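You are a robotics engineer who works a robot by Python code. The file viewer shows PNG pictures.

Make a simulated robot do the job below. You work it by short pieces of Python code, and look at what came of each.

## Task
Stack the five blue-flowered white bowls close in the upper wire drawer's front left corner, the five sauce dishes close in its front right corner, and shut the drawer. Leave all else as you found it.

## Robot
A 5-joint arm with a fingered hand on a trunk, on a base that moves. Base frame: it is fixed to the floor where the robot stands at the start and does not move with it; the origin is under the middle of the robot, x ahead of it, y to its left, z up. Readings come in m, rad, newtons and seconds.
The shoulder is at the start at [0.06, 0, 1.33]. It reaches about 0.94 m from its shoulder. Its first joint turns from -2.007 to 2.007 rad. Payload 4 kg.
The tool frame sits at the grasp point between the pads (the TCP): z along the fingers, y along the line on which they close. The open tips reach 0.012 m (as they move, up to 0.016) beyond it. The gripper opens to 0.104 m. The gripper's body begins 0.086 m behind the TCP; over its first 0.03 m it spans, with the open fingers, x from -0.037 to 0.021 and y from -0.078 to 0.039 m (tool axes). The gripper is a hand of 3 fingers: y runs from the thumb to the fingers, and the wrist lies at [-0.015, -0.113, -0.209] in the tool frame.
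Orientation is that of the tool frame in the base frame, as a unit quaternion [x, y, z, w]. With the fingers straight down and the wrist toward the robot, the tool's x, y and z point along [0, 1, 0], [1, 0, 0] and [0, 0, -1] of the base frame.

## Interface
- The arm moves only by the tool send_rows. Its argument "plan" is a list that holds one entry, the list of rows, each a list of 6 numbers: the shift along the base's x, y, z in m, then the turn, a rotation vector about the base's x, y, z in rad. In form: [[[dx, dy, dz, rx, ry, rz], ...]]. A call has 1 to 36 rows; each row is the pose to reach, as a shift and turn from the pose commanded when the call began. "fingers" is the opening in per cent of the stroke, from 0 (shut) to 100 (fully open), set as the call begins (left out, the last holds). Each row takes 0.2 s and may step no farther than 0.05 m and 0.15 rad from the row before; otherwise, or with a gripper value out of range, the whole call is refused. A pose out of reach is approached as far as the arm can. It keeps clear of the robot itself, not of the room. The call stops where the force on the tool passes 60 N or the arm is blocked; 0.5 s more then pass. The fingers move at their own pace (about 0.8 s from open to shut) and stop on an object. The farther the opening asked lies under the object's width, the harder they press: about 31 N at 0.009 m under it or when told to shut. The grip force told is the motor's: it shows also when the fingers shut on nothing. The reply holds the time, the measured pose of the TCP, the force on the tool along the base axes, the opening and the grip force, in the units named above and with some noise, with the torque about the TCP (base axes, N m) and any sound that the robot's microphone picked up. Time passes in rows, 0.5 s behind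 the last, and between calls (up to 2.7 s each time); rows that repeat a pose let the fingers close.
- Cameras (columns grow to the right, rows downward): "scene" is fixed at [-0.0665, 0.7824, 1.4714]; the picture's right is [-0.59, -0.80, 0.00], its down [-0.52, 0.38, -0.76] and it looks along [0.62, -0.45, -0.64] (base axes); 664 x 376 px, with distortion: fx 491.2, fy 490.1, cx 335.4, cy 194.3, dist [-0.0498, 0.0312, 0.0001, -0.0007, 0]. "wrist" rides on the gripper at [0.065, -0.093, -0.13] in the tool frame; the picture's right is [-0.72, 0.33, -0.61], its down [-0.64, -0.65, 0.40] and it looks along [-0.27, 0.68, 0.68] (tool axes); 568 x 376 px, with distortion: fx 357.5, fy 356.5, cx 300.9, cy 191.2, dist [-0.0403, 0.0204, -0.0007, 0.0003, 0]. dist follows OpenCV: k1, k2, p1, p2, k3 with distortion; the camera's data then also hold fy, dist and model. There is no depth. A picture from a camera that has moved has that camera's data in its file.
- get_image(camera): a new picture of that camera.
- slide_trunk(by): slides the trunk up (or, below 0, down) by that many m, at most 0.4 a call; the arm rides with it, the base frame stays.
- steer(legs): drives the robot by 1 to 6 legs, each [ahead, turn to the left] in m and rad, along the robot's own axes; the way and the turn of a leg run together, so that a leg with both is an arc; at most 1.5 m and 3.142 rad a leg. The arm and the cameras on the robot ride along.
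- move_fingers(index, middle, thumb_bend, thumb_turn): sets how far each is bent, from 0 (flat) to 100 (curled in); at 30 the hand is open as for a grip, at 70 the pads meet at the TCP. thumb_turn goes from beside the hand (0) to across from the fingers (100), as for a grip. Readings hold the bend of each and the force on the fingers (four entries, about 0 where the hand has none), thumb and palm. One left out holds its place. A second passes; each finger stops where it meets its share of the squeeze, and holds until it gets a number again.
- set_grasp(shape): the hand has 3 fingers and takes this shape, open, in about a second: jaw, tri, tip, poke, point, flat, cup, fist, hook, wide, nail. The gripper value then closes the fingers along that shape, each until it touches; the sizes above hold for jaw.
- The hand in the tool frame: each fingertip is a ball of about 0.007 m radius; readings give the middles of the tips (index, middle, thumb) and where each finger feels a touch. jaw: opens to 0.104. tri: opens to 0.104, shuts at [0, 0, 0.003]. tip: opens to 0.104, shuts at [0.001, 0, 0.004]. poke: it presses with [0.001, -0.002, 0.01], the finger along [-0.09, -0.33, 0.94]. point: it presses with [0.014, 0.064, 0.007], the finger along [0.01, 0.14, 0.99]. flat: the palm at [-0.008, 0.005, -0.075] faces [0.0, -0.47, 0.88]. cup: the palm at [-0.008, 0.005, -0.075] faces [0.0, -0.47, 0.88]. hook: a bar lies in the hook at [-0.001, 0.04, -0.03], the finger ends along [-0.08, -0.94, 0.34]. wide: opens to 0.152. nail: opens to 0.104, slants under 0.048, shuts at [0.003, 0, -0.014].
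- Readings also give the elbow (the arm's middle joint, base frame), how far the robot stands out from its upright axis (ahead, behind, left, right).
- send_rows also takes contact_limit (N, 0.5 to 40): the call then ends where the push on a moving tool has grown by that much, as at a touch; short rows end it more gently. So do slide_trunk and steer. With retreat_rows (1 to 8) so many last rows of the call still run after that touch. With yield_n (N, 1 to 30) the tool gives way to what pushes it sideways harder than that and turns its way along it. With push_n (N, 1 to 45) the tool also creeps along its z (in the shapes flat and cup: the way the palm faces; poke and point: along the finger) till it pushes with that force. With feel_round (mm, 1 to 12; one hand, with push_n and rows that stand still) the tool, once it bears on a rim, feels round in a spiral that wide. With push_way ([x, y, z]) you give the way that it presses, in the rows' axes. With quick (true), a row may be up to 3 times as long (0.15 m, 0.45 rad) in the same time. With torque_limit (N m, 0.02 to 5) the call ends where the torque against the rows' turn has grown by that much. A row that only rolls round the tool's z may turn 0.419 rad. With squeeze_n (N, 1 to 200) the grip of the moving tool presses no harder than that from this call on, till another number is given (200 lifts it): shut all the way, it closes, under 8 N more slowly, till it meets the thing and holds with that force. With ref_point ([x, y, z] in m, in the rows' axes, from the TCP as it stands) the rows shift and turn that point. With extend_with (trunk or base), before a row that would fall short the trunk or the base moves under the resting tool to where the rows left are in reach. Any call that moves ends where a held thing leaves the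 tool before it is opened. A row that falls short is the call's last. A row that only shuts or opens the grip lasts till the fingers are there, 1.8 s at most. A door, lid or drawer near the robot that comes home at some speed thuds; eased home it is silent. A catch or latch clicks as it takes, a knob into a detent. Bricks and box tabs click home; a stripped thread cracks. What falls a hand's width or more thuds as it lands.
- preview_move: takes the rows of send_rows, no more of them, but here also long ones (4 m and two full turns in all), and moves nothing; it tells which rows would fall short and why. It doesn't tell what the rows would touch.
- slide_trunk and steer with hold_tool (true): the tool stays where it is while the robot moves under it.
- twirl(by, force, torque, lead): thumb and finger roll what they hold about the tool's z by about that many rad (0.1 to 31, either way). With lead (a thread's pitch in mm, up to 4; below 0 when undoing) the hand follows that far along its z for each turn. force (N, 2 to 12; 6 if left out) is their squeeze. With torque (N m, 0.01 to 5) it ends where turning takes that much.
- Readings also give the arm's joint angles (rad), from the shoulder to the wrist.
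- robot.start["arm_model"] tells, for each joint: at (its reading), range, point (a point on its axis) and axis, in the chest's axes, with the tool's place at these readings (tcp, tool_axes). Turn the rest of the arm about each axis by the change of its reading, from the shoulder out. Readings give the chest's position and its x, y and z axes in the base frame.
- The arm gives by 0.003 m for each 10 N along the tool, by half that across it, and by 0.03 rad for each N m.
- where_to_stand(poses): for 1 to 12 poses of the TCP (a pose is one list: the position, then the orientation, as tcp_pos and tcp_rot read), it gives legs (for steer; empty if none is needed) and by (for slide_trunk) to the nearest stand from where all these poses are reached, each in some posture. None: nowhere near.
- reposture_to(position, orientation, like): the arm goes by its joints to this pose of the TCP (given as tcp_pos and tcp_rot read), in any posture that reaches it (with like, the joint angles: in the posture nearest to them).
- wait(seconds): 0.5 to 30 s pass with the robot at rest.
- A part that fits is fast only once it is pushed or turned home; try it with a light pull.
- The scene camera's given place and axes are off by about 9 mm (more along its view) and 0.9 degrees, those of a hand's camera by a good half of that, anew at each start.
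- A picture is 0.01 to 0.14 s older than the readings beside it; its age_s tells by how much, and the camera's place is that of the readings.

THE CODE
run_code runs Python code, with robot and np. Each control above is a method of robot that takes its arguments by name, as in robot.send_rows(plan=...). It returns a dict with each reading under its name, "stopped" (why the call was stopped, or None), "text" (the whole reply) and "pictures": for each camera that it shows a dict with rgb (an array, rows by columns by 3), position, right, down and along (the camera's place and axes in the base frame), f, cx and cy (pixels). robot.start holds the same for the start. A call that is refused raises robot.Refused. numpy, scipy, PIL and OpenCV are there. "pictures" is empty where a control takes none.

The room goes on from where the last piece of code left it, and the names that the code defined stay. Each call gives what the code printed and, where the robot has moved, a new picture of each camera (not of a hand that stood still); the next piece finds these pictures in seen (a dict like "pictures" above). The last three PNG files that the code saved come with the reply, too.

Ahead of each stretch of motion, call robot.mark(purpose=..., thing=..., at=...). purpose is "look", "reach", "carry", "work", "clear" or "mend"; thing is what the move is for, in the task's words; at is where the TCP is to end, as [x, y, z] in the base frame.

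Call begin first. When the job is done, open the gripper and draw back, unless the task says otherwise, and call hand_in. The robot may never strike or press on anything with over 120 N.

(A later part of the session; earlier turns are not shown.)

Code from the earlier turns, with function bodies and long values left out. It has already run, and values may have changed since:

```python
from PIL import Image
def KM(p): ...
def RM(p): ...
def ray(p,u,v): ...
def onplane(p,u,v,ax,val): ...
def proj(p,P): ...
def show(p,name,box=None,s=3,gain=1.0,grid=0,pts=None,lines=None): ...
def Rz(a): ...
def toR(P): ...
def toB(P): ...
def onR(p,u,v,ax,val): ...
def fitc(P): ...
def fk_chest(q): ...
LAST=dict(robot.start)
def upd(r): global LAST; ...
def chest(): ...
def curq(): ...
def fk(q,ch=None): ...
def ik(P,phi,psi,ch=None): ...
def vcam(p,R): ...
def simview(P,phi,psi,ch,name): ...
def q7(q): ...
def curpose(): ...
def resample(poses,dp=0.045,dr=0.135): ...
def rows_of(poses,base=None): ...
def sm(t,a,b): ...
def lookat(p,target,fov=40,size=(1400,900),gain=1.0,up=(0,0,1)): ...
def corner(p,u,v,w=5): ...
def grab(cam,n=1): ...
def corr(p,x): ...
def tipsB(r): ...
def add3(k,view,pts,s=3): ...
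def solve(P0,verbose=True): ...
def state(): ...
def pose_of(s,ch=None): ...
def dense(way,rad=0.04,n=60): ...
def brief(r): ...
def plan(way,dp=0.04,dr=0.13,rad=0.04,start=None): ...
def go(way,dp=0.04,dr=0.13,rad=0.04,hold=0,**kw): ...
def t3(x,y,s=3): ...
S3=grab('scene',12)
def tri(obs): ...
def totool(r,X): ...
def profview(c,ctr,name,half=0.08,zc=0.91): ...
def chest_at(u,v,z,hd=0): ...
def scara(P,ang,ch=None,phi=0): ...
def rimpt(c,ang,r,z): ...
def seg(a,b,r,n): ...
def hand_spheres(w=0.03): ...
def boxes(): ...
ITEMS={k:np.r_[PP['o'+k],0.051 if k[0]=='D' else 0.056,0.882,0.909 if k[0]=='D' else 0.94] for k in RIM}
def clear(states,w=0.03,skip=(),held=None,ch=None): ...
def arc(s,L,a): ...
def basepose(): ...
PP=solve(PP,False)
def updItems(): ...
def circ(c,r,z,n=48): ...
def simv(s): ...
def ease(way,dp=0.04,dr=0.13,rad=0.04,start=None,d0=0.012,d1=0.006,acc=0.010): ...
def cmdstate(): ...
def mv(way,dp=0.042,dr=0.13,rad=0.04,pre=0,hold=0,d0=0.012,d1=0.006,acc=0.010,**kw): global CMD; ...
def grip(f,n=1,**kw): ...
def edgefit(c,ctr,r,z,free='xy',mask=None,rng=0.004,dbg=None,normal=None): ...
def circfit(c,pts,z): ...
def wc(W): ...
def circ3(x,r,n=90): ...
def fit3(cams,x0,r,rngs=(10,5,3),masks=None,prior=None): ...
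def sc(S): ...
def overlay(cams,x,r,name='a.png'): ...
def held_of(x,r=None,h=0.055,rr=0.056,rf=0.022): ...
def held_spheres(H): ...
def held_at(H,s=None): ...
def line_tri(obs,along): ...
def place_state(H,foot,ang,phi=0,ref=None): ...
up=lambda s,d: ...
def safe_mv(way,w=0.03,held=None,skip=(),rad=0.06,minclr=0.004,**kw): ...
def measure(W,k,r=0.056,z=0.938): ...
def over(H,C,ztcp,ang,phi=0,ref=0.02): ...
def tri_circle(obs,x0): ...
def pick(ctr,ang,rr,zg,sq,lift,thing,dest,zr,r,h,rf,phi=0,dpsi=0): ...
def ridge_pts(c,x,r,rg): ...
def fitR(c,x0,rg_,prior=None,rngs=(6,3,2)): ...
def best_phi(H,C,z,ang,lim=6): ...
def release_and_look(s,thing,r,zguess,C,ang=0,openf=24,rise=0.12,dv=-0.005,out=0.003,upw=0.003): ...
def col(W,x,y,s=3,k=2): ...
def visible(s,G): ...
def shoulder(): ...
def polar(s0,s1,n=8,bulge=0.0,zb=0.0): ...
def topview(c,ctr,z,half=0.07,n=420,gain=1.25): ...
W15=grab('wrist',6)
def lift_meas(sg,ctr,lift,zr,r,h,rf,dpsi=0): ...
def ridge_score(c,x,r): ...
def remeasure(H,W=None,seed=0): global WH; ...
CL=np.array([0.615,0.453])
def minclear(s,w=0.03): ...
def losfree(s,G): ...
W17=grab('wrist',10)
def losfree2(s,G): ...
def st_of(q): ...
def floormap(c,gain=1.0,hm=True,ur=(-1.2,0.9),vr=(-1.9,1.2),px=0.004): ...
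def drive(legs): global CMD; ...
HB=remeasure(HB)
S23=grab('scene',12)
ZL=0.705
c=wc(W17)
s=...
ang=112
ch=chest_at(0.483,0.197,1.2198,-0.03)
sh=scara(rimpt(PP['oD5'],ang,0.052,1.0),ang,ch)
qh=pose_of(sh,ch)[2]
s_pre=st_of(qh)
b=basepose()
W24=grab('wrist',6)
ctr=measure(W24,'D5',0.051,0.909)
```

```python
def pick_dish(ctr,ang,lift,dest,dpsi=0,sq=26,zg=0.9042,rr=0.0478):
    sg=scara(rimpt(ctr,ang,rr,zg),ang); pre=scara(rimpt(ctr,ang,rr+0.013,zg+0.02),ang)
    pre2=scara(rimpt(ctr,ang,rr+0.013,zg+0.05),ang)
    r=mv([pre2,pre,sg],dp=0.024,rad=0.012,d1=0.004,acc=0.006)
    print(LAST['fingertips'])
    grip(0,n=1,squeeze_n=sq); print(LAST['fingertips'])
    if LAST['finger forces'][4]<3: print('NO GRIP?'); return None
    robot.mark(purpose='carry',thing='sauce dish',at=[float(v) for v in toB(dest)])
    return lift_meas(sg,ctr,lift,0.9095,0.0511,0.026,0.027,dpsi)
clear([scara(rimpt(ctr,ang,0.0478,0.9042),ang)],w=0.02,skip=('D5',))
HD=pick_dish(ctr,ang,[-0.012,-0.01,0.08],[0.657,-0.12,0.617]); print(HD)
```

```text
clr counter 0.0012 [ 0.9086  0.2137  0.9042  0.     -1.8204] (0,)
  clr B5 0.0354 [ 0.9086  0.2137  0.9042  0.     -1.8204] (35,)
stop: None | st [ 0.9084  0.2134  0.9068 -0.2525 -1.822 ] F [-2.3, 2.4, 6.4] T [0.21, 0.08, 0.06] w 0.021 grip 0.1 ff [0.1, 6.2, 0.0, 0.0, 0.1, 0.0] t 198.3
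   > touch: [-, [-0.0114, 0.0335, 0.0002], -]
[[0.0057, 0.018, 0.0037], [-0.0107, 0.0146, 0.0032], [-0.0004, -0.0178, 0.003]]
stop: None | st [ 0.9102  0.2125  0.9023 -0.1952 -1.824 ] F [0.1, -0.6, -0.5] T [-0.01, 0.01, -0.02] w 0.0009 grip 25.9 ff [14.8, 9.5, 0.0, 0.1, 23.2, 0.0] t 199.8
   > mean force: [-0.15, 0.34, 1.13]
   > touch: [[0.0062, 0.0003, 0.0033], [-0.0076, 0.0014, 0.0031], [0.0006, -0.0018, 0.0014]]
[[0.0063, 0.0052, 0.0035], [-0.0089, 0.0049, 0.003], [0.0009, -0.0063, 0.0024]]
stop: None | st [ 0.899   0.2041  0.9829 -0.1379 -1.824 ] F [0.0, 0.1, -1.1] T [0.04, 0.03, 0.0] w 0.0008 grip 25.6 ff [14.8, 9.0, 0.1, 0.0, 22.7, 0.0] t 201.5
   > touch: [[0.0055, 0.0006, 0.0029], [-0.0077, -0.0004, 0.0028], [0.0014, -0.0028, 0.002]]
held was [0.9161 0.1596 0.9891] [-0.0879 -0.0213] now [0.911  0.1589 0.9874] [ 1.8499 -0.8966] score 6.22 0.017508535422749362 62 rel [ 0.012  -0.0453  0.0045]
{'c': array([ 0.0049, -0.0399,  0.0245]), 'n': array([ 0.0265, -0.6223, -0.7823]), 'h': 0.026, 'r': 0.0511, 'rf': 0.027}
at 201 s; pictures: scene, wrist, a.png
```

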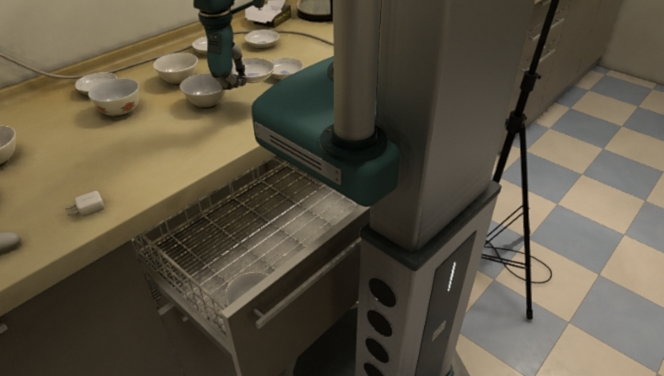

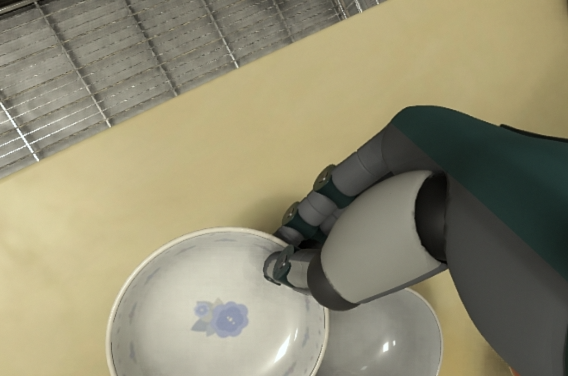

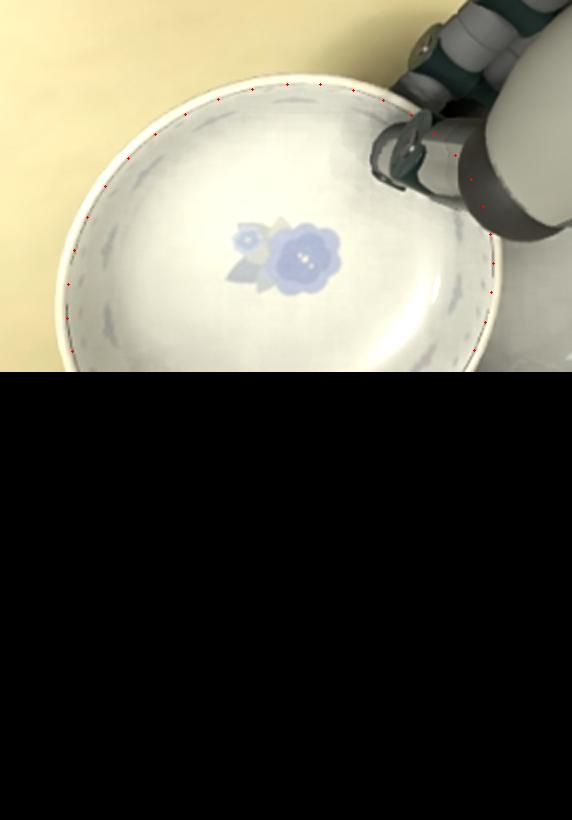

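```python
ITEMS.pop('D5',None); CR=np.array([0.611,-0.130]); AR=20
s=over(HD,CR+[0.008,0.008],0.72,AR); sA=scara([0.685,-0.095,0.98],AR)
way=polar(cmdstate(),sA,n=6)+[s]
safe_mv(way,w=0,held=held_spheres(HD))
HD=remeasure(HD); show(WH,'b.png',None,s=3,gain=1.3,grid=20,lines=[proj(wc(WH),toB([[0.55,v,0.7327] for v in np.arange(-0.192,0.0,0.01)])),proj(wc(WH),toB([[u,-0.192,0.7327] for u in np.arange(0.55,0.8,0.01)])),proj(wc(WH),toB([[u,-0.192,0.596] for u in np.arange(0.55,0.9,0.01)])),proj(wc(WH),toB([[u,-0.0843,0.596] for u in np.arange(0.55,0.9,0.01)]))])
```

```text
clr railR 0.0173 [ 0.6644 -0.1099  0.7267  0.     -1.4528] (49,)
  clr panel 0.0265 [ 0.6644 -0.1099  0.7267  0.     -1.4528] (67,)
  clr counter 0.0339 [ 0.674  -0.103   0.8446  0.     -1.4194] (23,)
  clr chest 0.0446 [ 0.6767 -0.101   0.8782  0.     -1.4098] (43,)
  clr B5 0.0456 [ 0.8966  0.2037  0.9842  0.     -1.8204] (75,)
stop: None | st [ 0.6678 -0.1093  0.7182 -0.1952 -1.445 ] F [-0.1, 0.4, -1.0] T [0.0, -0.07, 0.03] w 0.0 grip 25.6 ff [14.6, 9.3, 0.0, 0.1, 23.4, 0.0] t 206.4
   > touch: [[0.0077, -0.0005, 0.0032], [-0.0093, -0.0002, 0.0036], [0.0013, -0.0025, 0.0019]]
held was [ 0.6224 -0.1207  0.7226] [-0.6805 -1.8809] now [ 0.6232 -0.1243  0.724 ] [2.6984 0.0845] score 6.7 0.015859641942719663 62 rel [-0.0446 -0.0149  0.0058]
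at 206 s; pictures: scene, wrist, a.png, b.png
```

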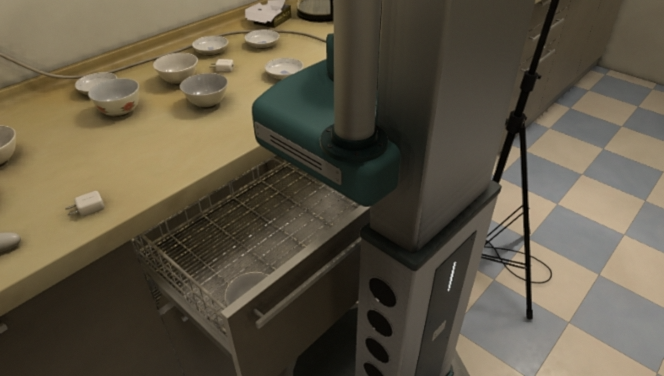

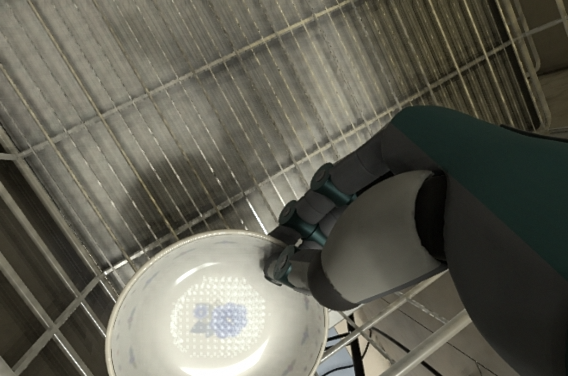

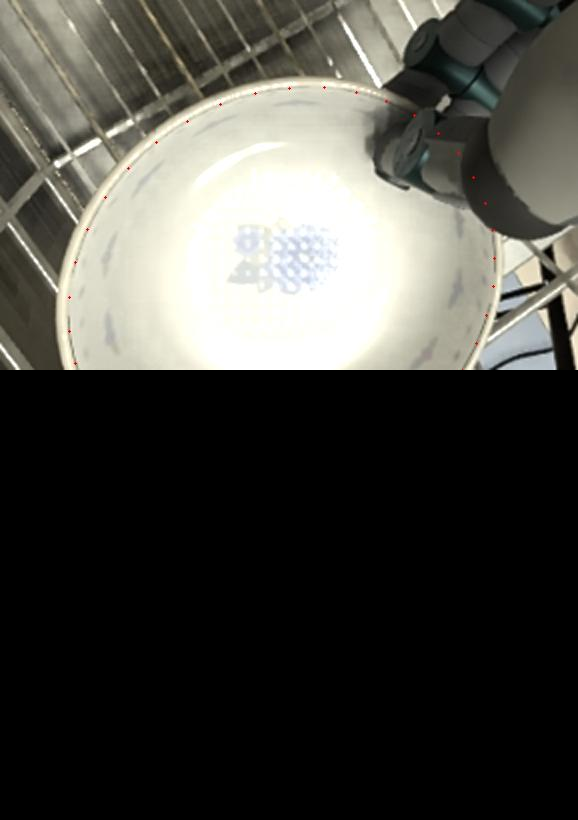

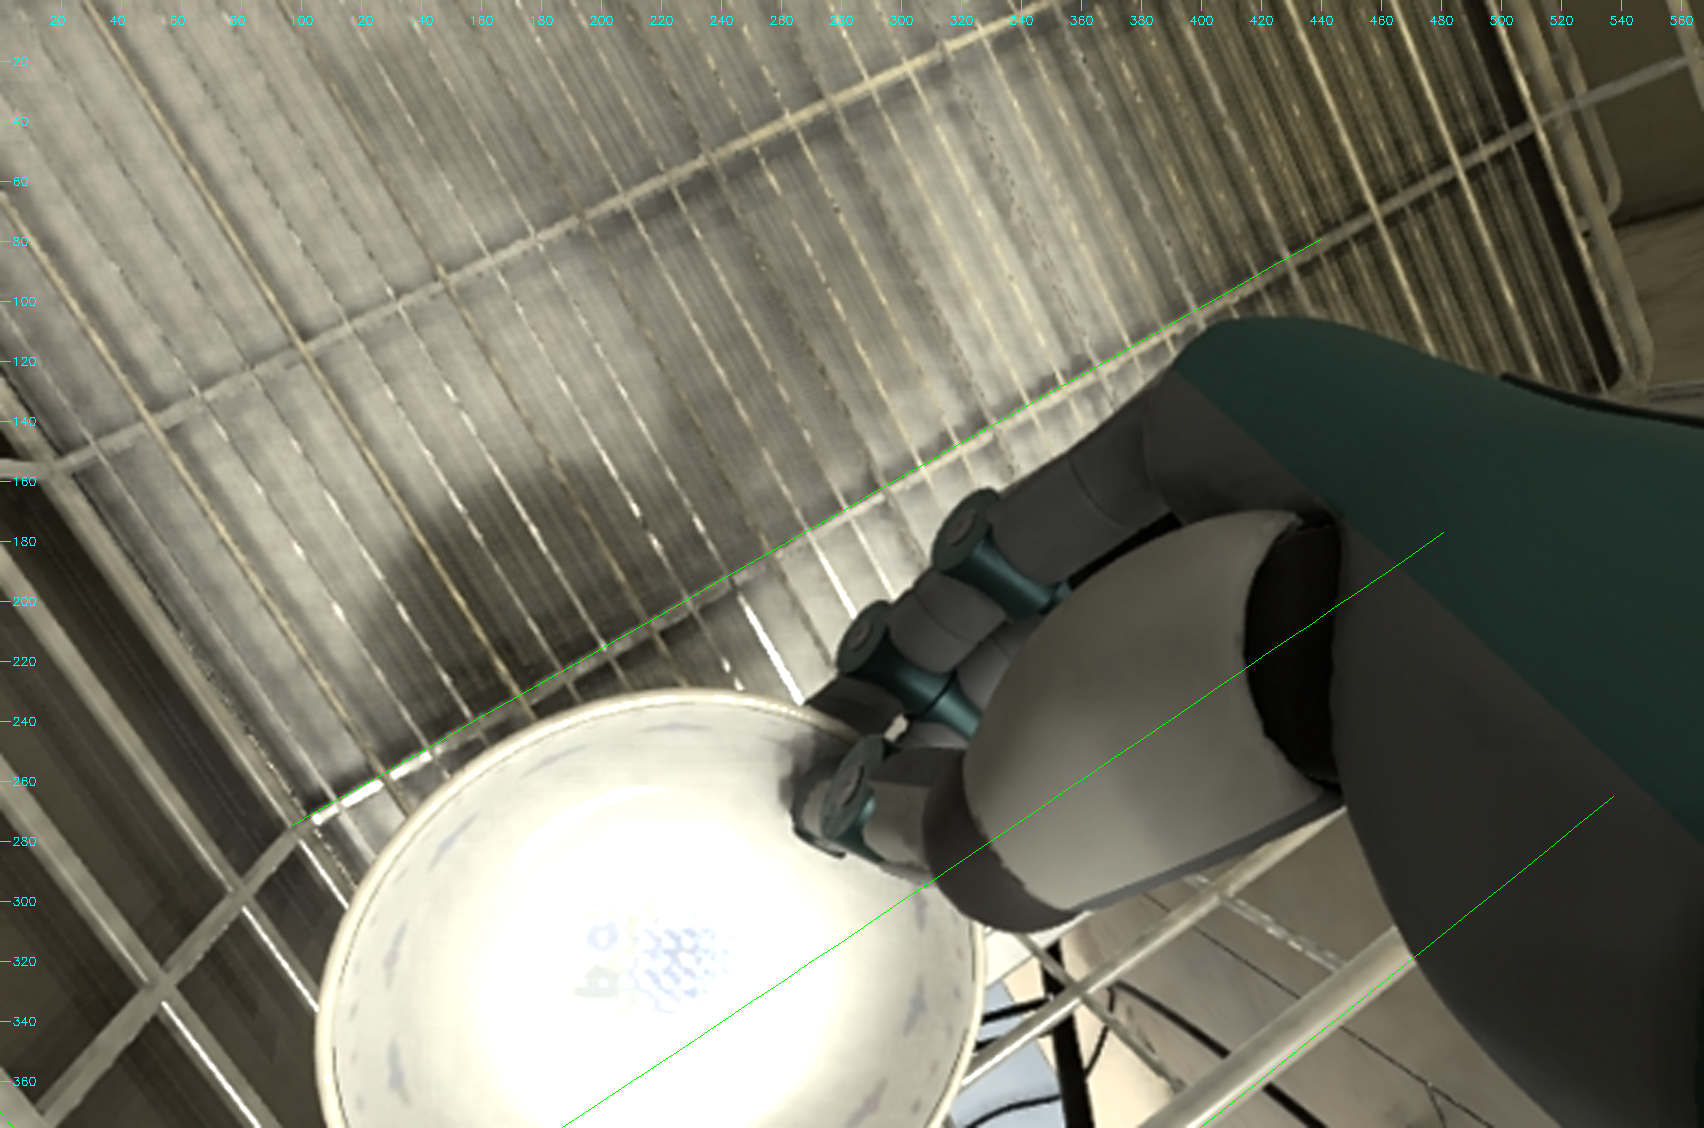

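```python
c=wc(WH)
print('right top',onR(c,*t3(1400,942),2,0.7327),onR(c,*t3(1180,1120),2,0.7327),'inner edge',onR(c,*t3(1385,935),2,0.7327))
print('right mid',onR(c,*t3(1300,838),2,0.688),onR(c,*t3(975,1075),2,0.688))
print('front',onR(c,*t3(160,990),2,0.688),onR(c,*t3(235,890),2,0.642),onR(c,*t3(50,470),2,0.596),onR(c,*t3(12,1110),2,0.7327))
print('cross',onR(c,*t3(350,797),2,0.596),onR(c,*t3(1000,425),2,0.596))
```

```text
right top [ 0.7346 -0.1876  0.7327] [ 0.6826 -0.1883  0.7327] inner edge [ 0.7325 -0.1844  0.7327]
right mid [ 0.7477 -0.189   0.688 ] [ 0.6588 -0.1887  0.688 ]
front [ 0.5501 -0.0863  0.688 ] [ 0.5495 -0.0847  0.642 ] [0.5507 0.0153 0.596 ] [ 0.5512 -0.0817  0.7327]
cross [ 0.5646 -0.0854  0.596 ] [ 0.764  -0.0854  0.596 ]
at 206 s; pictures: none, as the robot has not moved
```

```python
CR=np.array([0.612,-0.126])
def release_dish(s,zguess,C,ang,openf=15,upw=0.003,out=0.002,rise=0.12):
    robot.mark(purpose='clear',thing='sauce dish',at=[float(v) for v in toB(up(s,rise)[:3])])
    a=np.radians(ang); o=np.array([np.cos(a),np.sin(a),0]); P=s[:3]+out*o+[0,0,upw]
    mv([scara(P,ang,phi=s[3])],d0=0.002,d1=0.002,acc=0,dp=0.002,fingers=openf)
    Wr=grab('wrist',2)
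    mv([scara(P+0.011*o+[0,0,0.016],ang,phi=s[3]),scara(P+0.011*o+[0,0,0.05],ang),scara(P+0.008*o+[0,0.004,rise],ang)],d0=0.006,acc=0.008,rad=0.012)
    W=grab('wrist',8)
    x,e,nn=fit3([wc(W)],np.r_[C,zguess,0,0],0.0511,rngs=(8,4,3)); print('top rim',x[:3],'tilt',np.degrees(x[3:]),e,nn)
    x,e,nn=fitR(wc(W),x,0.0486,rngs=(3,2)); print('ridge',x[:3],'tilt',np.degrees(x[3:]),e,nn)
    show(W,'a.png',(60,150,380,376),s=4,gain=1.1,pts=proj(wc(W),toB(circ3(x,0.0511)[0]))); Image.fromarray(Wr['rgb']).save('b.png')
    return x,W
sp=place_state(HD,[*CR,0.596],AR); print(sp,held_at(HD,sp))
way=[up(sp,0.05),up(sp,0.012)]; clear(dense([cmdstate()]+way)[::8],w=0,held=held_spheres(HD))
mv(way,dp=0.028)
r=mv([up(sp,-0.001)],dp=0.002,d0=0.002,d1=0.002,contact_limit=2.0)
x,W25=release_dish(cmdstate(),0.622,CR,AR)
```

```text
[ 0.6567 -0.1122  0.6172  0.     -1.4747] (array([ 0.612 , -0.1271,  0.6231]), array([ 0.0009, -0.0433,  0.9991]))
  clr railR 0.0116 [ 0.6567 -0.1122  0.6418  0.     -1.4747] (49,)
  clr floor 0.0186 [ 0.6567 -0.1122  0.6303  0.     -1.4747] (97,)
  clr panel 0.0196 [ 0.6567 -0.1122  0.6482  0.     -1.4747] (67,)
  clr counter 0.0418 [ 0.6567 -0.1122  0.6303  0.     -1.4747] (41,)
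stop: None | st [ 0.6578 -0.1117  0.627  -0.2525 -1.47  ] F [-0.4, 0.2, -0.1] T [0.03, -0.03, -0.03] w 0.0 grip 25.8 ff [14.5, 8.3, 0.1, 0.0, 22.9, 0.0] t 207.9
   > touch: [[0.0072, 0.0001, 0.0036], [-0.0117, 0.0005, 0.0032], [-0.0003, -0.0017, 0.0016]]
stop: stopped in row 7: the force on the tool changed by as much as was asked; the commanded pose now lies on the row's line, as far along as the tool got | st [ 0.6583 -0.1118  0.6174 -0.1952 -1.471 ] F [0.4, -0.4, -0.1] T [0.02, 0.02, 0.01] w 0.0 grip 25.9 ff [13.9, 9.1, 0.0, 0.0, 23.3, 0.0] t 210.0
   > touch: [[0.0058, 0.0003, 0.0025], [-0.0132, 0.0001, 0.0033], [-0.0019, -0.0021, 0.0019]]
   > stopped in row 7: the force on the tool changed by as much as was asked; the commanded pose now lies on the row's line, as far along as the tool got
stop: None | st [ 0.6592 -0.1138  0.6206 -0.1952 -1.468 ] F [0.2, -0.4, 1.8] T [-0.02, -0.01, -0.01] w 0.0176 grip 0.1 ff [0.1, 1.7, 0.1, 0.0, 0.0, 0.0] t 210.9
   > touch: [-, [-0.0148, 0.0329, 0.0], -]
stop: None | st [ 0.6669 -0.1063  0.7389 -0.0233 -1.442 ] F [0.0, 0.1, 0.1] T [0.01, 0.0, 0.05] w 0.0137 grip 0.1 ff [0.1, 0.0, 0.0, 0.0, 0.0, 0.1] t 212.9
top rim [ 0.6159 -0.131   0.6215] tilt [-1.5141  0.3505] 0.1526620124146706 75
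ridge [ 0.616  -0.1307  0.6234] tilt [ 0.385  -0.1162] 0.015747228842009776 118
at 213 s; pictures: scene, wrist, a.png, b.png
```

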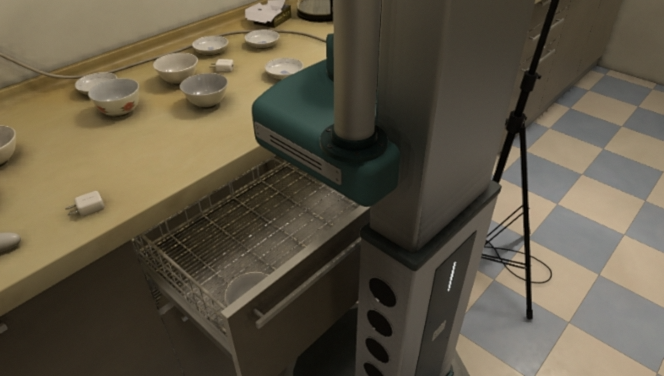

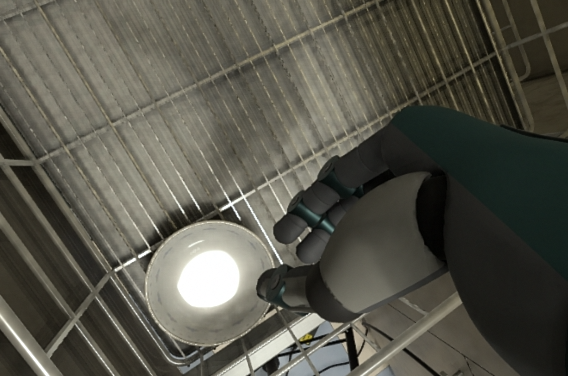

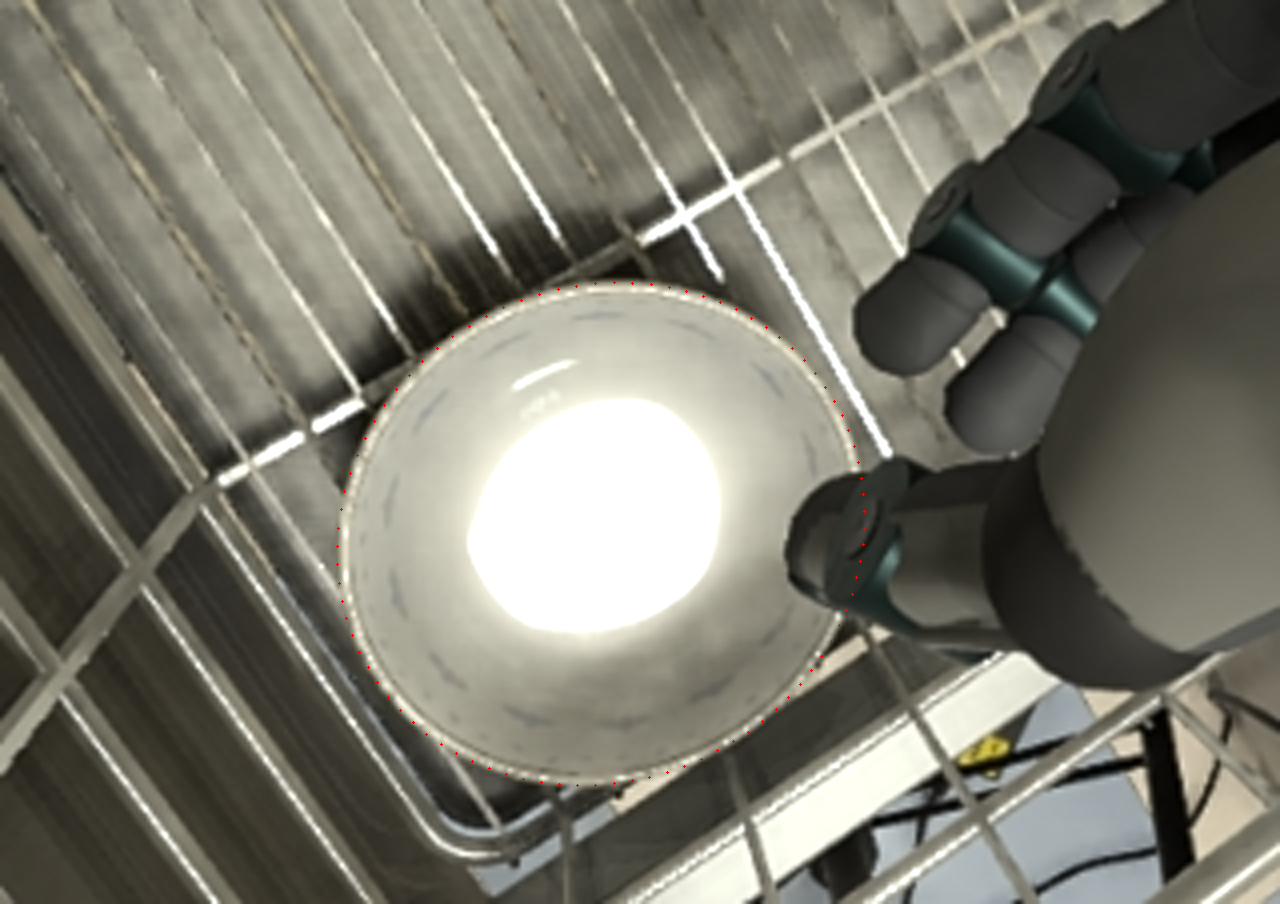

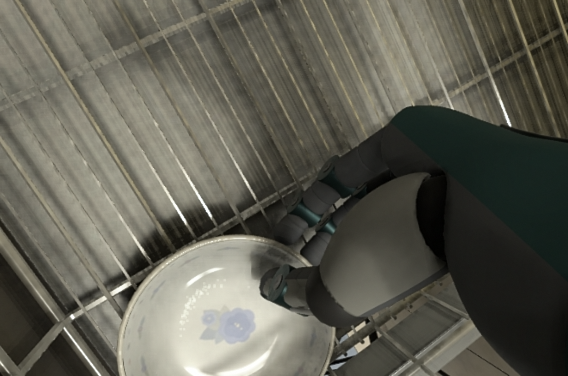

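```python
CR=np.array([0.616,-0.1307]); ZR=0.6234; ITEMS['stackR']=np.r_[CR,0.051,0.596,ZR]
def to_dish(k,ang,zh=0.985):
    robot.mark(purpose='reach',thing='sauce dish',at=[float(v) for v in toB(rimpt(PP['o'+k],ang,0.048,0.905))])
    sA=scara([0.685,-0.098,0.965],AR); sh=scara(rimpt(PP['o'+k],ang,0.06,zh),ang)
    safe_mv([sA]+polar(sA,sh,n=6,zb=0.015),w=0.018,fingers=17)
    W=grab('wrist',6); ctr=measure(W,k,0.051,0.909); xx=fitR(wc(W),np.r_[ctr,0.909,0,0],0.0486,rngs=(3,2)); print(xx)
    show(W,'a.png',None,s=2,gain=1.1,pts=proj(wc(W),circ(ctr,0.051,0.909))); print(LAST['fingertips'])
    clear([scara(rimpt(ctr,ang,rr_,z_),ang) for rr_,z_ in((0.0478,0.905),(0.06,0.925),(0.06,0.95))],w=0.018,skip=(k,'counter'))
    return ctr,W
ang=70; ctr,W26=to_dish('D4',ang)
```

```text
clr counter 0.0324 [ 0.6752 -0.1016  0.8382  0.     -1.4139] (23,)
  clr chest 0.0454 [ 0.6784 -0.1004  0.8801  0.     -1.4043] (43,)
stop: None | st [ 1.0068  0.0543  0.985   0.0913 -1.463 ] F [0.6, -1.0, 0.0] T [0.0, 0.01, -0.03] w 0.015 grip 0.0 ff [0.1, 0.0, 0.1, 0.1, 0.0, 0.0] t 217.0
D4 (array([ 0.9868, -0.0017,  0.0507]), np.float64(8.106555406779681e-05), 64) was [ 0.9869 -0.0014]
(array([ 0.987 , -0.0022,  0.9077, -0.0011,  0.0008]), np.float64(0.029665926761696475), 99)
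[[0.0064, 0.016, 0.0041], [-0.0118, 0.0159, 0.0042], [-0.0005, -0.0172, 0.003]]
  clr B5 0.0479 [ 1.0073  0.0547  0.925   0.     -1.4624] (10,)
at 217 s; pictures: scene, wrist, a.png
```

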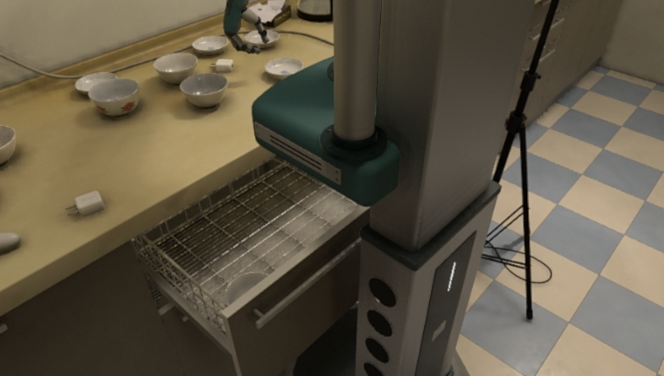

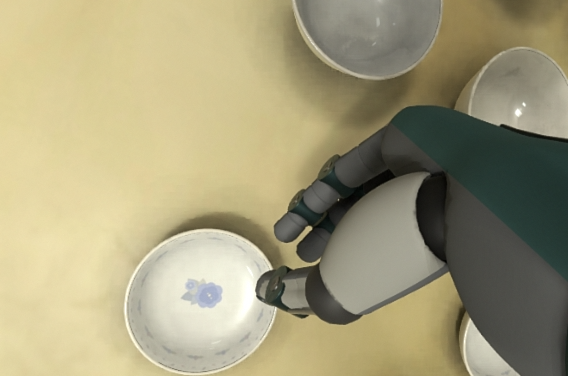

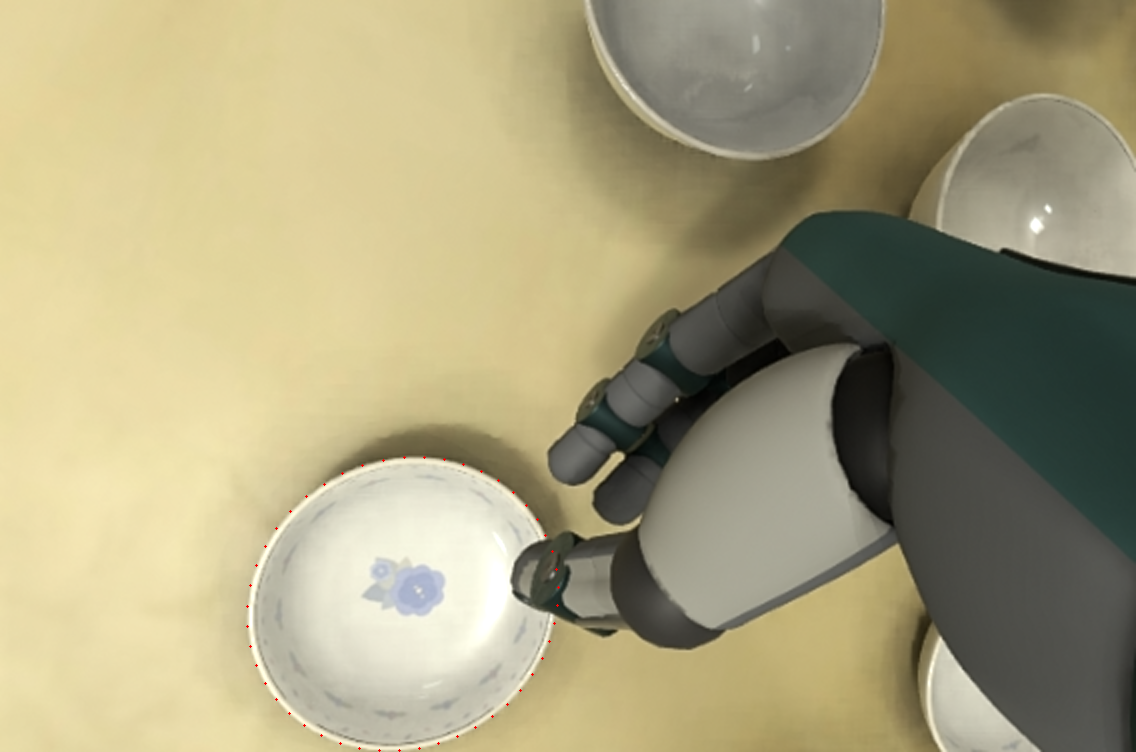

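```python
def carry_dish(H,k,n=6,zb=0.0):
    ITEMS.pop(k,None)
    s=over(H,CR+[0.001,0.006],ZR+0.042,AR,ref=0.01); sA=scara([0.685,-0.095,0.98],AR)
    way=polar(cmdstate(),sA,n=n,zb=zb)+[up(s,0.09)+[0.005,0.004,0,0,0],s]
    safe_mv(way,w=0,held=held_spheres(H))
    return remeasure(H)
HD=pick_dish(ctr,ang,[-0.02,-0.012,0.078],[0.66,-0.115,0.64],zg=0.9046); print(HD)
if HD is not None and abs(HD['n'][0])<0.15 and abs(HD['n'][1]+0.6)<0.15:
    HD=carry_dish(HD,'D4'); print(HD)
```

```text
stop: None | st [ 1.0028  0.0429  0.907   0.0913 -1.485 ] F [0.6, 0.3, 2.4] T [0.09, -0.05, 0.02] w 0.015 grip 0.0 ff [0.0, 2.6, 0.0, 0.0, 0.1, 0.0] t 218.9
   > touch: [-, [-0.0118, 0.0336, 0.0002], -]
[[0.0064, 0.016, 0.0041], [-0.0113, 0.0137, 0.0042], [-0.0005, -0.0172, 0.003]]
stop: None | st [ 1.003   0.0433  0.9051  0.0913 -1.485 ] F [0.2, -0.1, 0.0] T [0.05, 0.0, 0.03] w 0.0 grip 26.5 ff [14.5, 7.2, 0.0, 0.0, 21.4, 0.1] t 220.0
   > mean force: [-0.09, -0.04, 0.23]
   > touch: [[0.0058, -0.0004, 0.0047], [-0.0095, 0.0006, 0.0031], [-0.0006, -0.0012, 0.0019]]
[[0.0073, 0.0043, 0.0041], [-0.0111, 0.0057, 0.0031], [0.0, -0.0062, 0.0016]]
stop: None | st [ 0.9832  0.0299  0.9805  0.3777 -1.494 ] F [-0.7, -0.3, -0.4] T [0.06, -0.04, 0.01] w 0.0 grip 25.5 ff [15.0, 7.8, 0.1, 0.0, 23.1, 0.1] t 221.6
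   > touch: [[0.0053, -0.0003, 0.004], [-0.0122, 0.0011, 0.0035], [-0.0001, -0.0019, 0.0024]]
held was [ 0.9654 -0.0144  0.9863] [-0.2557 -0.4423] now [ 0.969  -0.0137  0.9868] [-1.2677  1.5643] score 6.41 0.04691706992158723 55 rel [-0.0142 -0.0435  0.0063]
{'c': array([-0.0031, -0.0402,  0.0226]), 'n': array([-0.0257, -0.5779, -0.8157]), 'h': 0.026, 'r': 0.0511, 'rf': 0.027}
  clr railR 0.0138 [ 0.6594 -0.1062  0.6669  0.     -1.4607] (49,)
  clr stackR 0.0223 [ 0.6594 -0.1062  0.6669  0.     -1.4607] (101,)
  clr panel 0.025 [ 0.6594 -0.1062  0.6669  0.     -1.4607] (67,)
  clr counter 0.0356 [ 0.6721 -0.0995  0.8401  0.     -1.4305] (23,)
  clr chest 0.0419 [ 0.6754 -0.0984  0.8757  0.     -1.4177] (43,)
stop: None | st [ 0.6576 -0.1073  0.6642  0.034  -1.464 ] F [-0.2, 0.2, -0.7] T [0.01, -0.03, 0.03] w 0.0 grip 26.0 ff [16.8, 7.5, 0.1, 0.0, 24.2, 0.0] t 225.9
   > touch: [[0.0054, 0.0001, 0.0031], [-0.0125, -0.0003, 0.0031], [-0.0017, -0.0018, 0.001]]
held was [ 0.6157 -0.1259  0.6704] [0.8665 2.1407] now [ 0.6155 -0.1275  0.6686] [ 2.5295 -0.3596] score 6.46 0.021933456065620704 58 rel [-0.0421 -0.0202  0.0044]
{'c': array([-0.0046, -0.0398,  0.0245]), 'n': array([-0.0381, -0.6185, -0.7849]), 'h': 0.026, 'r': 0.0511, 'rf': 0.027}
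at 226 s; pictures: scene, wrist, a.png
```

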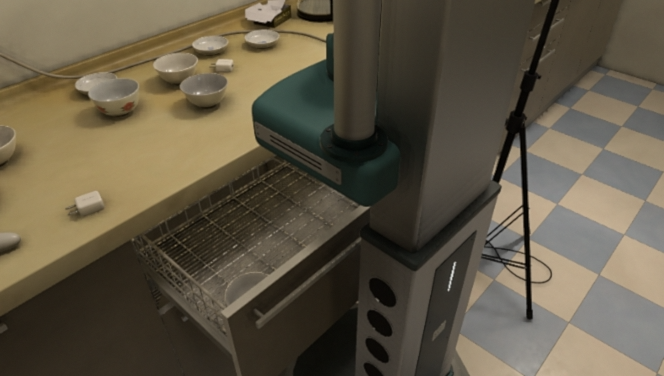

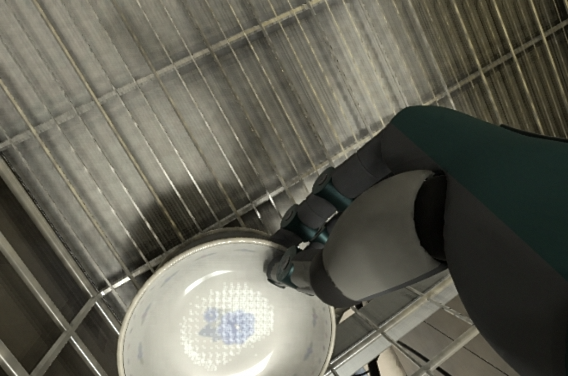

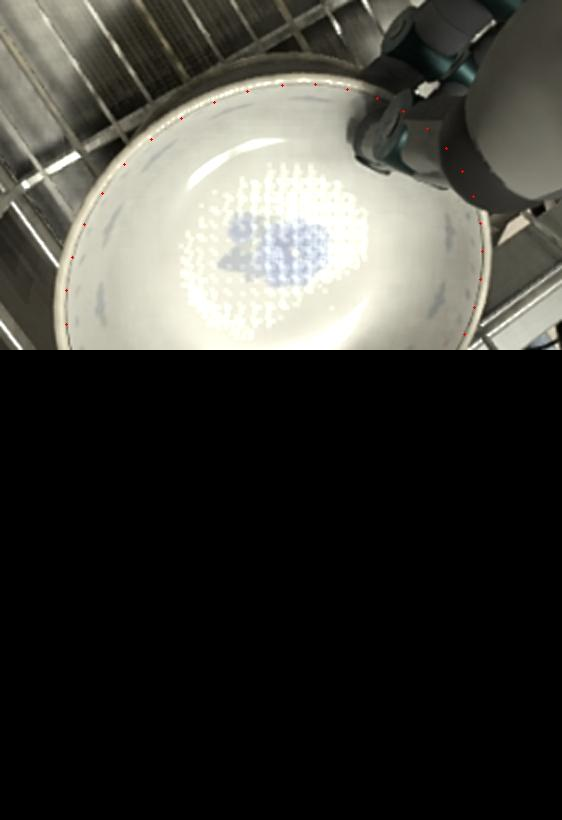

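```python
def nest_dish(H,dz=0.0175):
    s=over(H,CR+[0.0005,0.001],ZR+dz,AR,ref=0.01); print(s)
    r=mv([s],dp=0.004,d0=0.004,d1=0.002,contact_limit=2.0)
    return release_dish(cmdstate(),ZR+0.009,CR,AR,openf=21,upw=0.002,out=0.003)
x,W27=nest_dish(HD)
```

```text
[ 0.6586 -0.1099  0.6409  0.     -1.4666]
stop: None | st [ 0.6582 -0.1099  0.6409  0.034  -1.466 ] F [1.3, -0.6, -1.2] T [0.0, -0.05, -0.01] w 0.0 grip 25.9 ff [17.2, 7.4, 0.0, 0.1, 24.4, 0.1] t 227.7
   > touch: [[0.0051, -0.0006, 0.0029], [-0.0123, 0.0001, 0.0027], [-0.0017, -0.0022, 0.0027]]
stop: None | st [ 0.6604 -0.1093  0.6427  0.034  -1.461 ] F [-1.0, 0.2, -0.5] T [0.03, 0.01, -0.02] w 0.0207 grip 0.1 ff [0.1, 0.1, 0.0, 0.0, 0.0, 0.1] t 228.6
stop: None | st [ 0.6706 -0.1045  0.763   0.0913 -1.429 ] F [-0.4, 0.6, -0.2] T [0.02, 0.01, 0.0] w 0.0215 grip 0.1 ff [0.0, 0.0, 0.0, 0.0, 0.0, 0.0] t 230.5
top rim [ 0.6147 -0.1311  0.6298] tilt [-0.4585  0.1796] 0.1233955843273669 77
ridge [ 0.6147 -0.1309  0.6314] tilt [ 0.7904 -0.3935] 0.16630315493683479 102
at 231 s; pictures: scene, wrist, a.png, b.png
```

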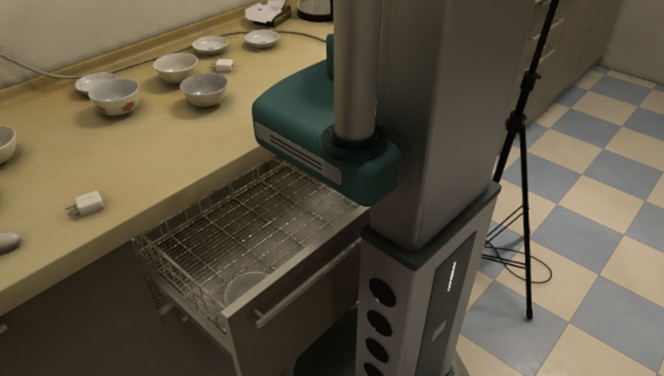

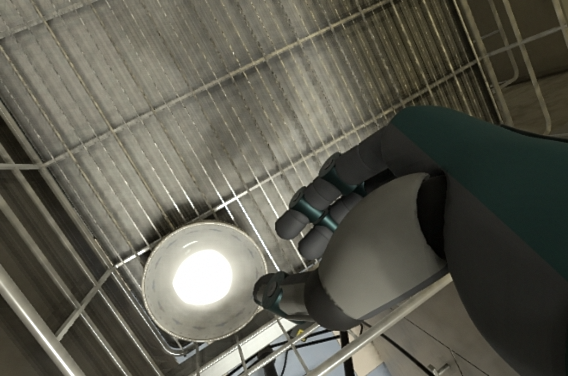

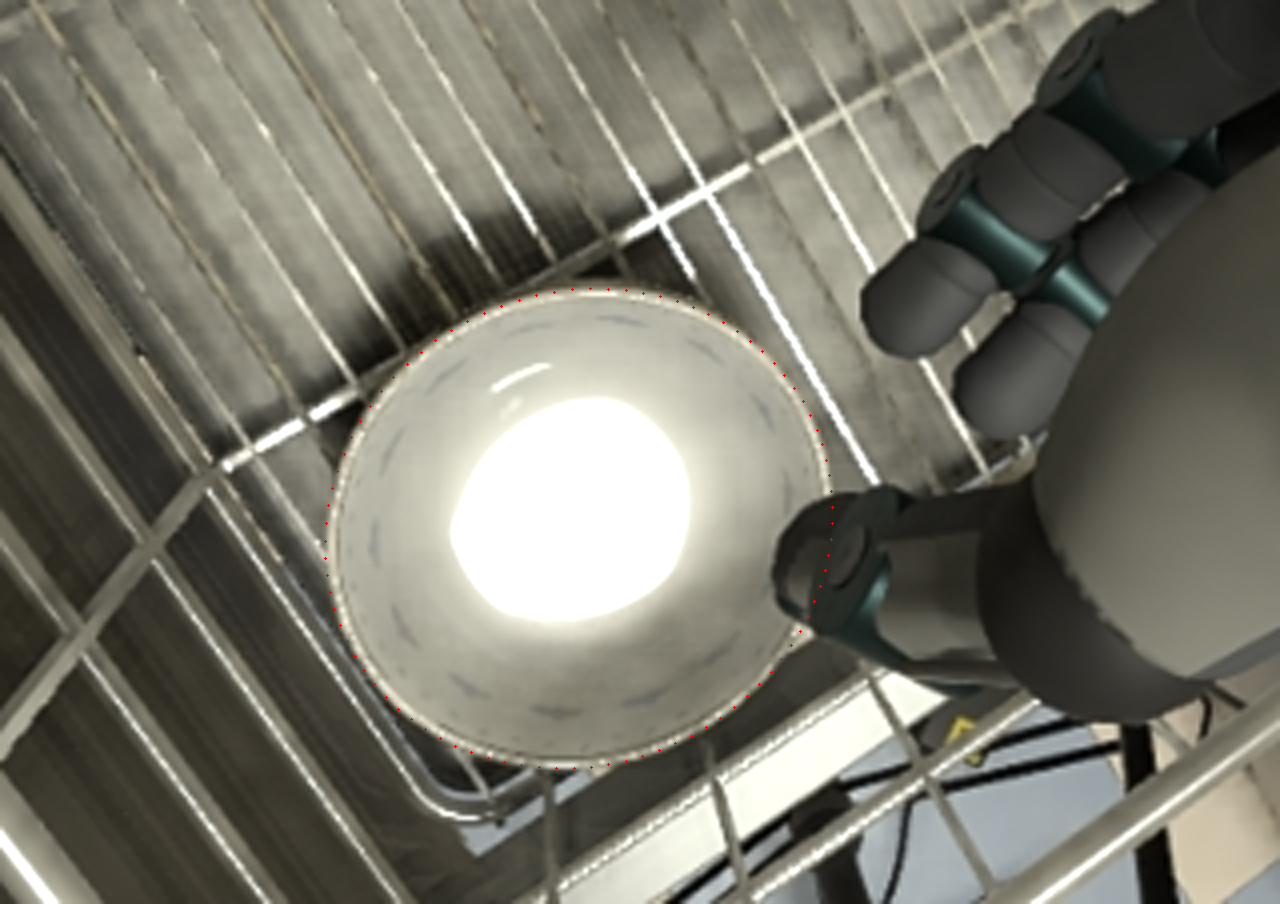

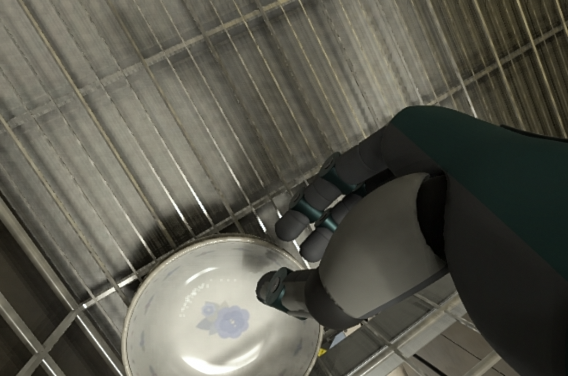

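```python
CR=np.array([0.615,-0.1309]); ZR=0.6314; ITEMS['stackR']=np.r_[CR,0.051,0.596,ZR]
ang=122; ctr,W28=to_dish('D3',ang)
```

```text
clr counter 0.0327 [ 0.6756 -0.1004  0.8473  0.     -1.4114] (23,)
  clr chest 0.045 [ 0.6785 -0.0997  0.8835  0.     -1.4032] (43,)
stop: None | st [ 1.1495 -0.0448  0.9849 -0.1952 -2.464 ] F [-0.6, -0.5, -1.1] T [0.01, 0.0, -0.01] w 0.017 grip 0.0 ff [0.0, 0.1, 0.0, 0.1, 0.0, 0.1] t 235.3
D3 (array([ 1.1814, -0.0949,  0.051 ]), np.float64(7.966955399572873e-05), 68) was [ 1.1815 -0.0955]
(array([ 1.1815, -0.0948,  0.9092, -0.0038,  0.0065]), np.float64(0.024722044623467068), 99)
[[0.0059, 0.0162, 0.0045], [-0.0101, 0.0158, 0.0047], [-0.0005, -0.0172, 0.0023]]
  clr plug2 0.0395 [ 1.1496 -0.044   0.925   0.     -2.4648] (19,)
at 235 s; pictures: scene, wrist, a.png
```

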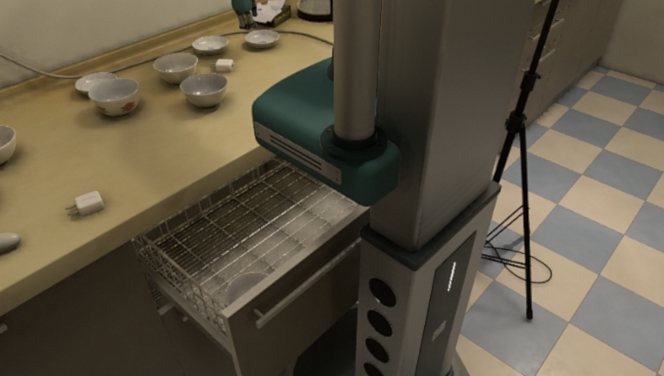

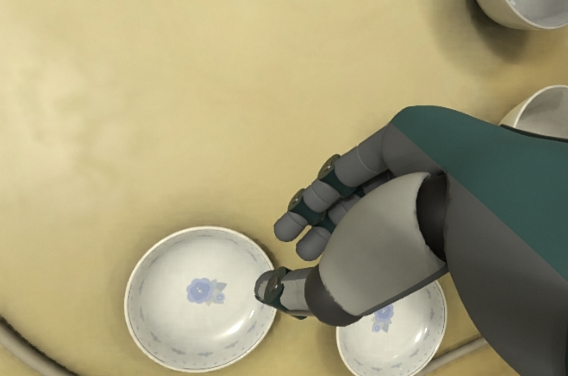

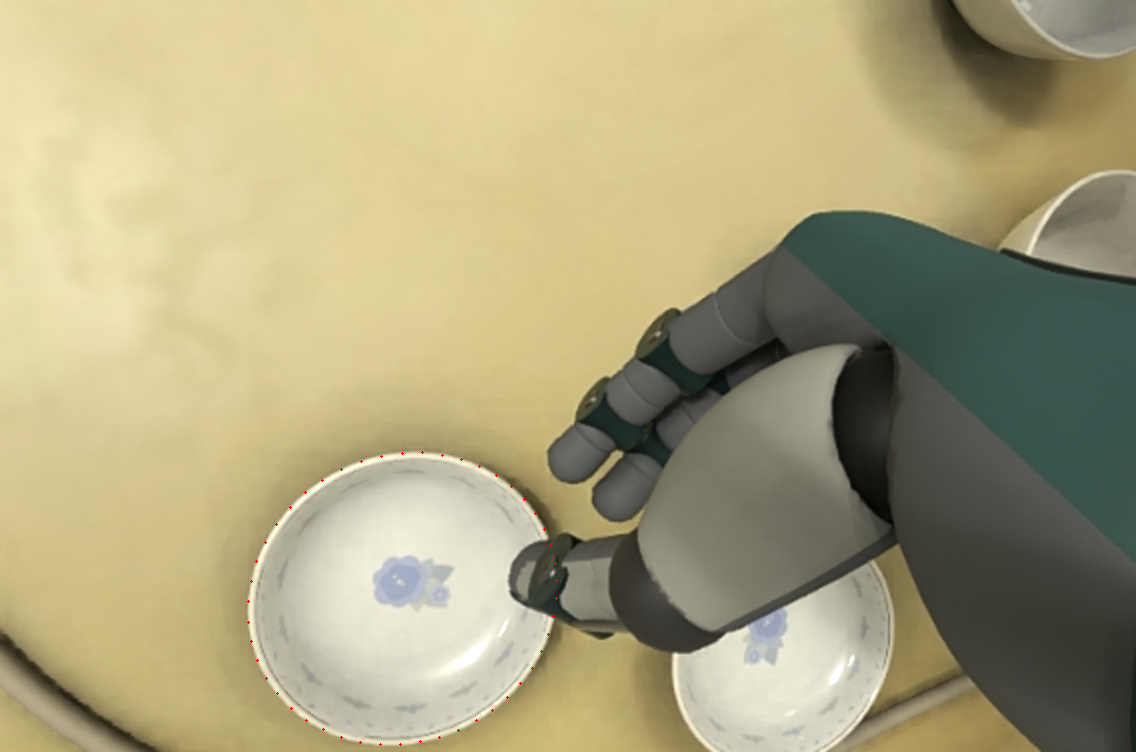

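```python
PP['oD2']=measure(W28,'D2',0.051,0.909); ITEMS['D2'][:2]=PP['oD2']
HD=pick_dish(ctr,ang,[-0.03,0.005,0.078],[0.66,-0.115,0.648],zg=0.9048); print(HD)
if HD is not None and abs(HD['n'][0])<0.15 and abs(HD['n'][1]+0.6)<0.15:
    HD=carry_dish(HD,'D3'); print(HD)
```

```text
D2 (array([1.2593, 0.0354, 0.0512]), np.float64(4.8438739977889333e-05), 27) was [1.2594 0.035 ]
stop: None | st [ 1.1521 -0.0539  0.9068 -0.0806 -2.473 ] F [-1.7, 1.3, 3.1] T [0.12, 0.08, -0.01] w 0.0164 grip 0.0 ff [0.1, 2.9, 0.0, 0.0, 0.0, 0.0] t 237.1
   > touch: [-, [-0.0112, 0.0342, 0.0014], -]
[[0.0059, 0.0162, 0.0045], [-0.011, 0.0148, 0.0041], [-0.0005, -0.0172, 0.0023]]
stop: None | st [ 1.154  -0.0555  0.9041 -0.0806 -2.475 ] F [-0.2, 0.1, 0.3] T [0.04, 0.01, -0.01] w 0.0012 grip 25.9 ff [15.2, 6.8, 0.0, 0.0, 21.5, 0.0] t 238.2
   > mean force: [-0.25, 0.09, 0.36]
   > touch: [[0.005, 0.0014, 0.004], [-0.0103, 0.0007, 0.0024], [0.0002, -0.0023, 0.0019]]
[[0.0049, 0.0051, 0.0039], [-0.0104, 0.0049, 0.0028], [-0.0001, -0.007, 0.0018]]
stop: None | st [ 1.1259 -0.049   0.9845  0.2058 -2.475 ] F [0.4, -0.1, -1.2] T [0.01, 0.06, 0.02] w 0.0 grip 25.4 ff [15.0, 8.0, 0.0, 0.0, 22.2, 0.1] t 239.8
   > touch: [[0.0052, -0.0002, 0.0042], [-0.0088, 0.0012, 0.0032], [-0.0004, -0.0024, 0.0022]]
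held was [ 1.1508 -0.0897  0.9902] [-0.0973 -0.1994] now [ 1.1519 -0.0857  0.9925] [-3.4519  1.1798] score 3.61 0.0879516131492484 42 rel [ 0.026  -0.0367  0.008 ]
{'c': array([-0.0032, -0.0405,  0.0207]), 'n': array([-0.0508, -0.5707, -0.8196]), 'h': 0.026, 'r': 0.0511, 'rf': 0.027}
  clr railR 0.0135 [ 0.6577 -0.1069  0.6749  0.     -1.4659] (49,)
  clr stackR 0.0234 [ 0.6577 -0.1069  0.6749  0.     -1.4659] (100,)
  clr panel 0.0242 [ 0.6577 -0.1069  0.6749  0.     -1.4659] (67,)
  clr counter 0.037 [ 0.6712 -0.0999  0.8461  0.     -1.4333] (23,)
  clr chest 0.0411 [ 0.6746 -0.0987  0.8791  0.     -1.4202] (43,)
stop: None | st [ 0.6581 -0.1084  0.6709 -0.0806 -1.464 ] F [0.2, -0.3, -1.2] T [0.03, -0.05, 0.0] w 0.0 grip 25.6 ff [14.6, 7.0, 0.0, 0.0, 21.1, 0.0] t 245.2
   > touch: [[0.0046, 0.0005, 0.0048], [-0.0101, 0.0002, 0.0031], [-0.0001, -0.0036, 0.0016]]
held was [ 0.617  -0.1266  0.6788] [2.0599 3.0716] now [ 0.6147 -0.1272  0.6791] [1.5719 1.4358] score 5.98 0.1014330576341011 52 rel [-0.0434 -0.0188  0.0082]
{'c': array([-0.0029, -0.0426,  0.0219]), 'n': array([-0.0331, -0.5906, -0.8063]), 'h': 0.026, 'r': 0.0511, 'rf': 0.027}
at 245 s; pictures: scene, wrist, a.png
```

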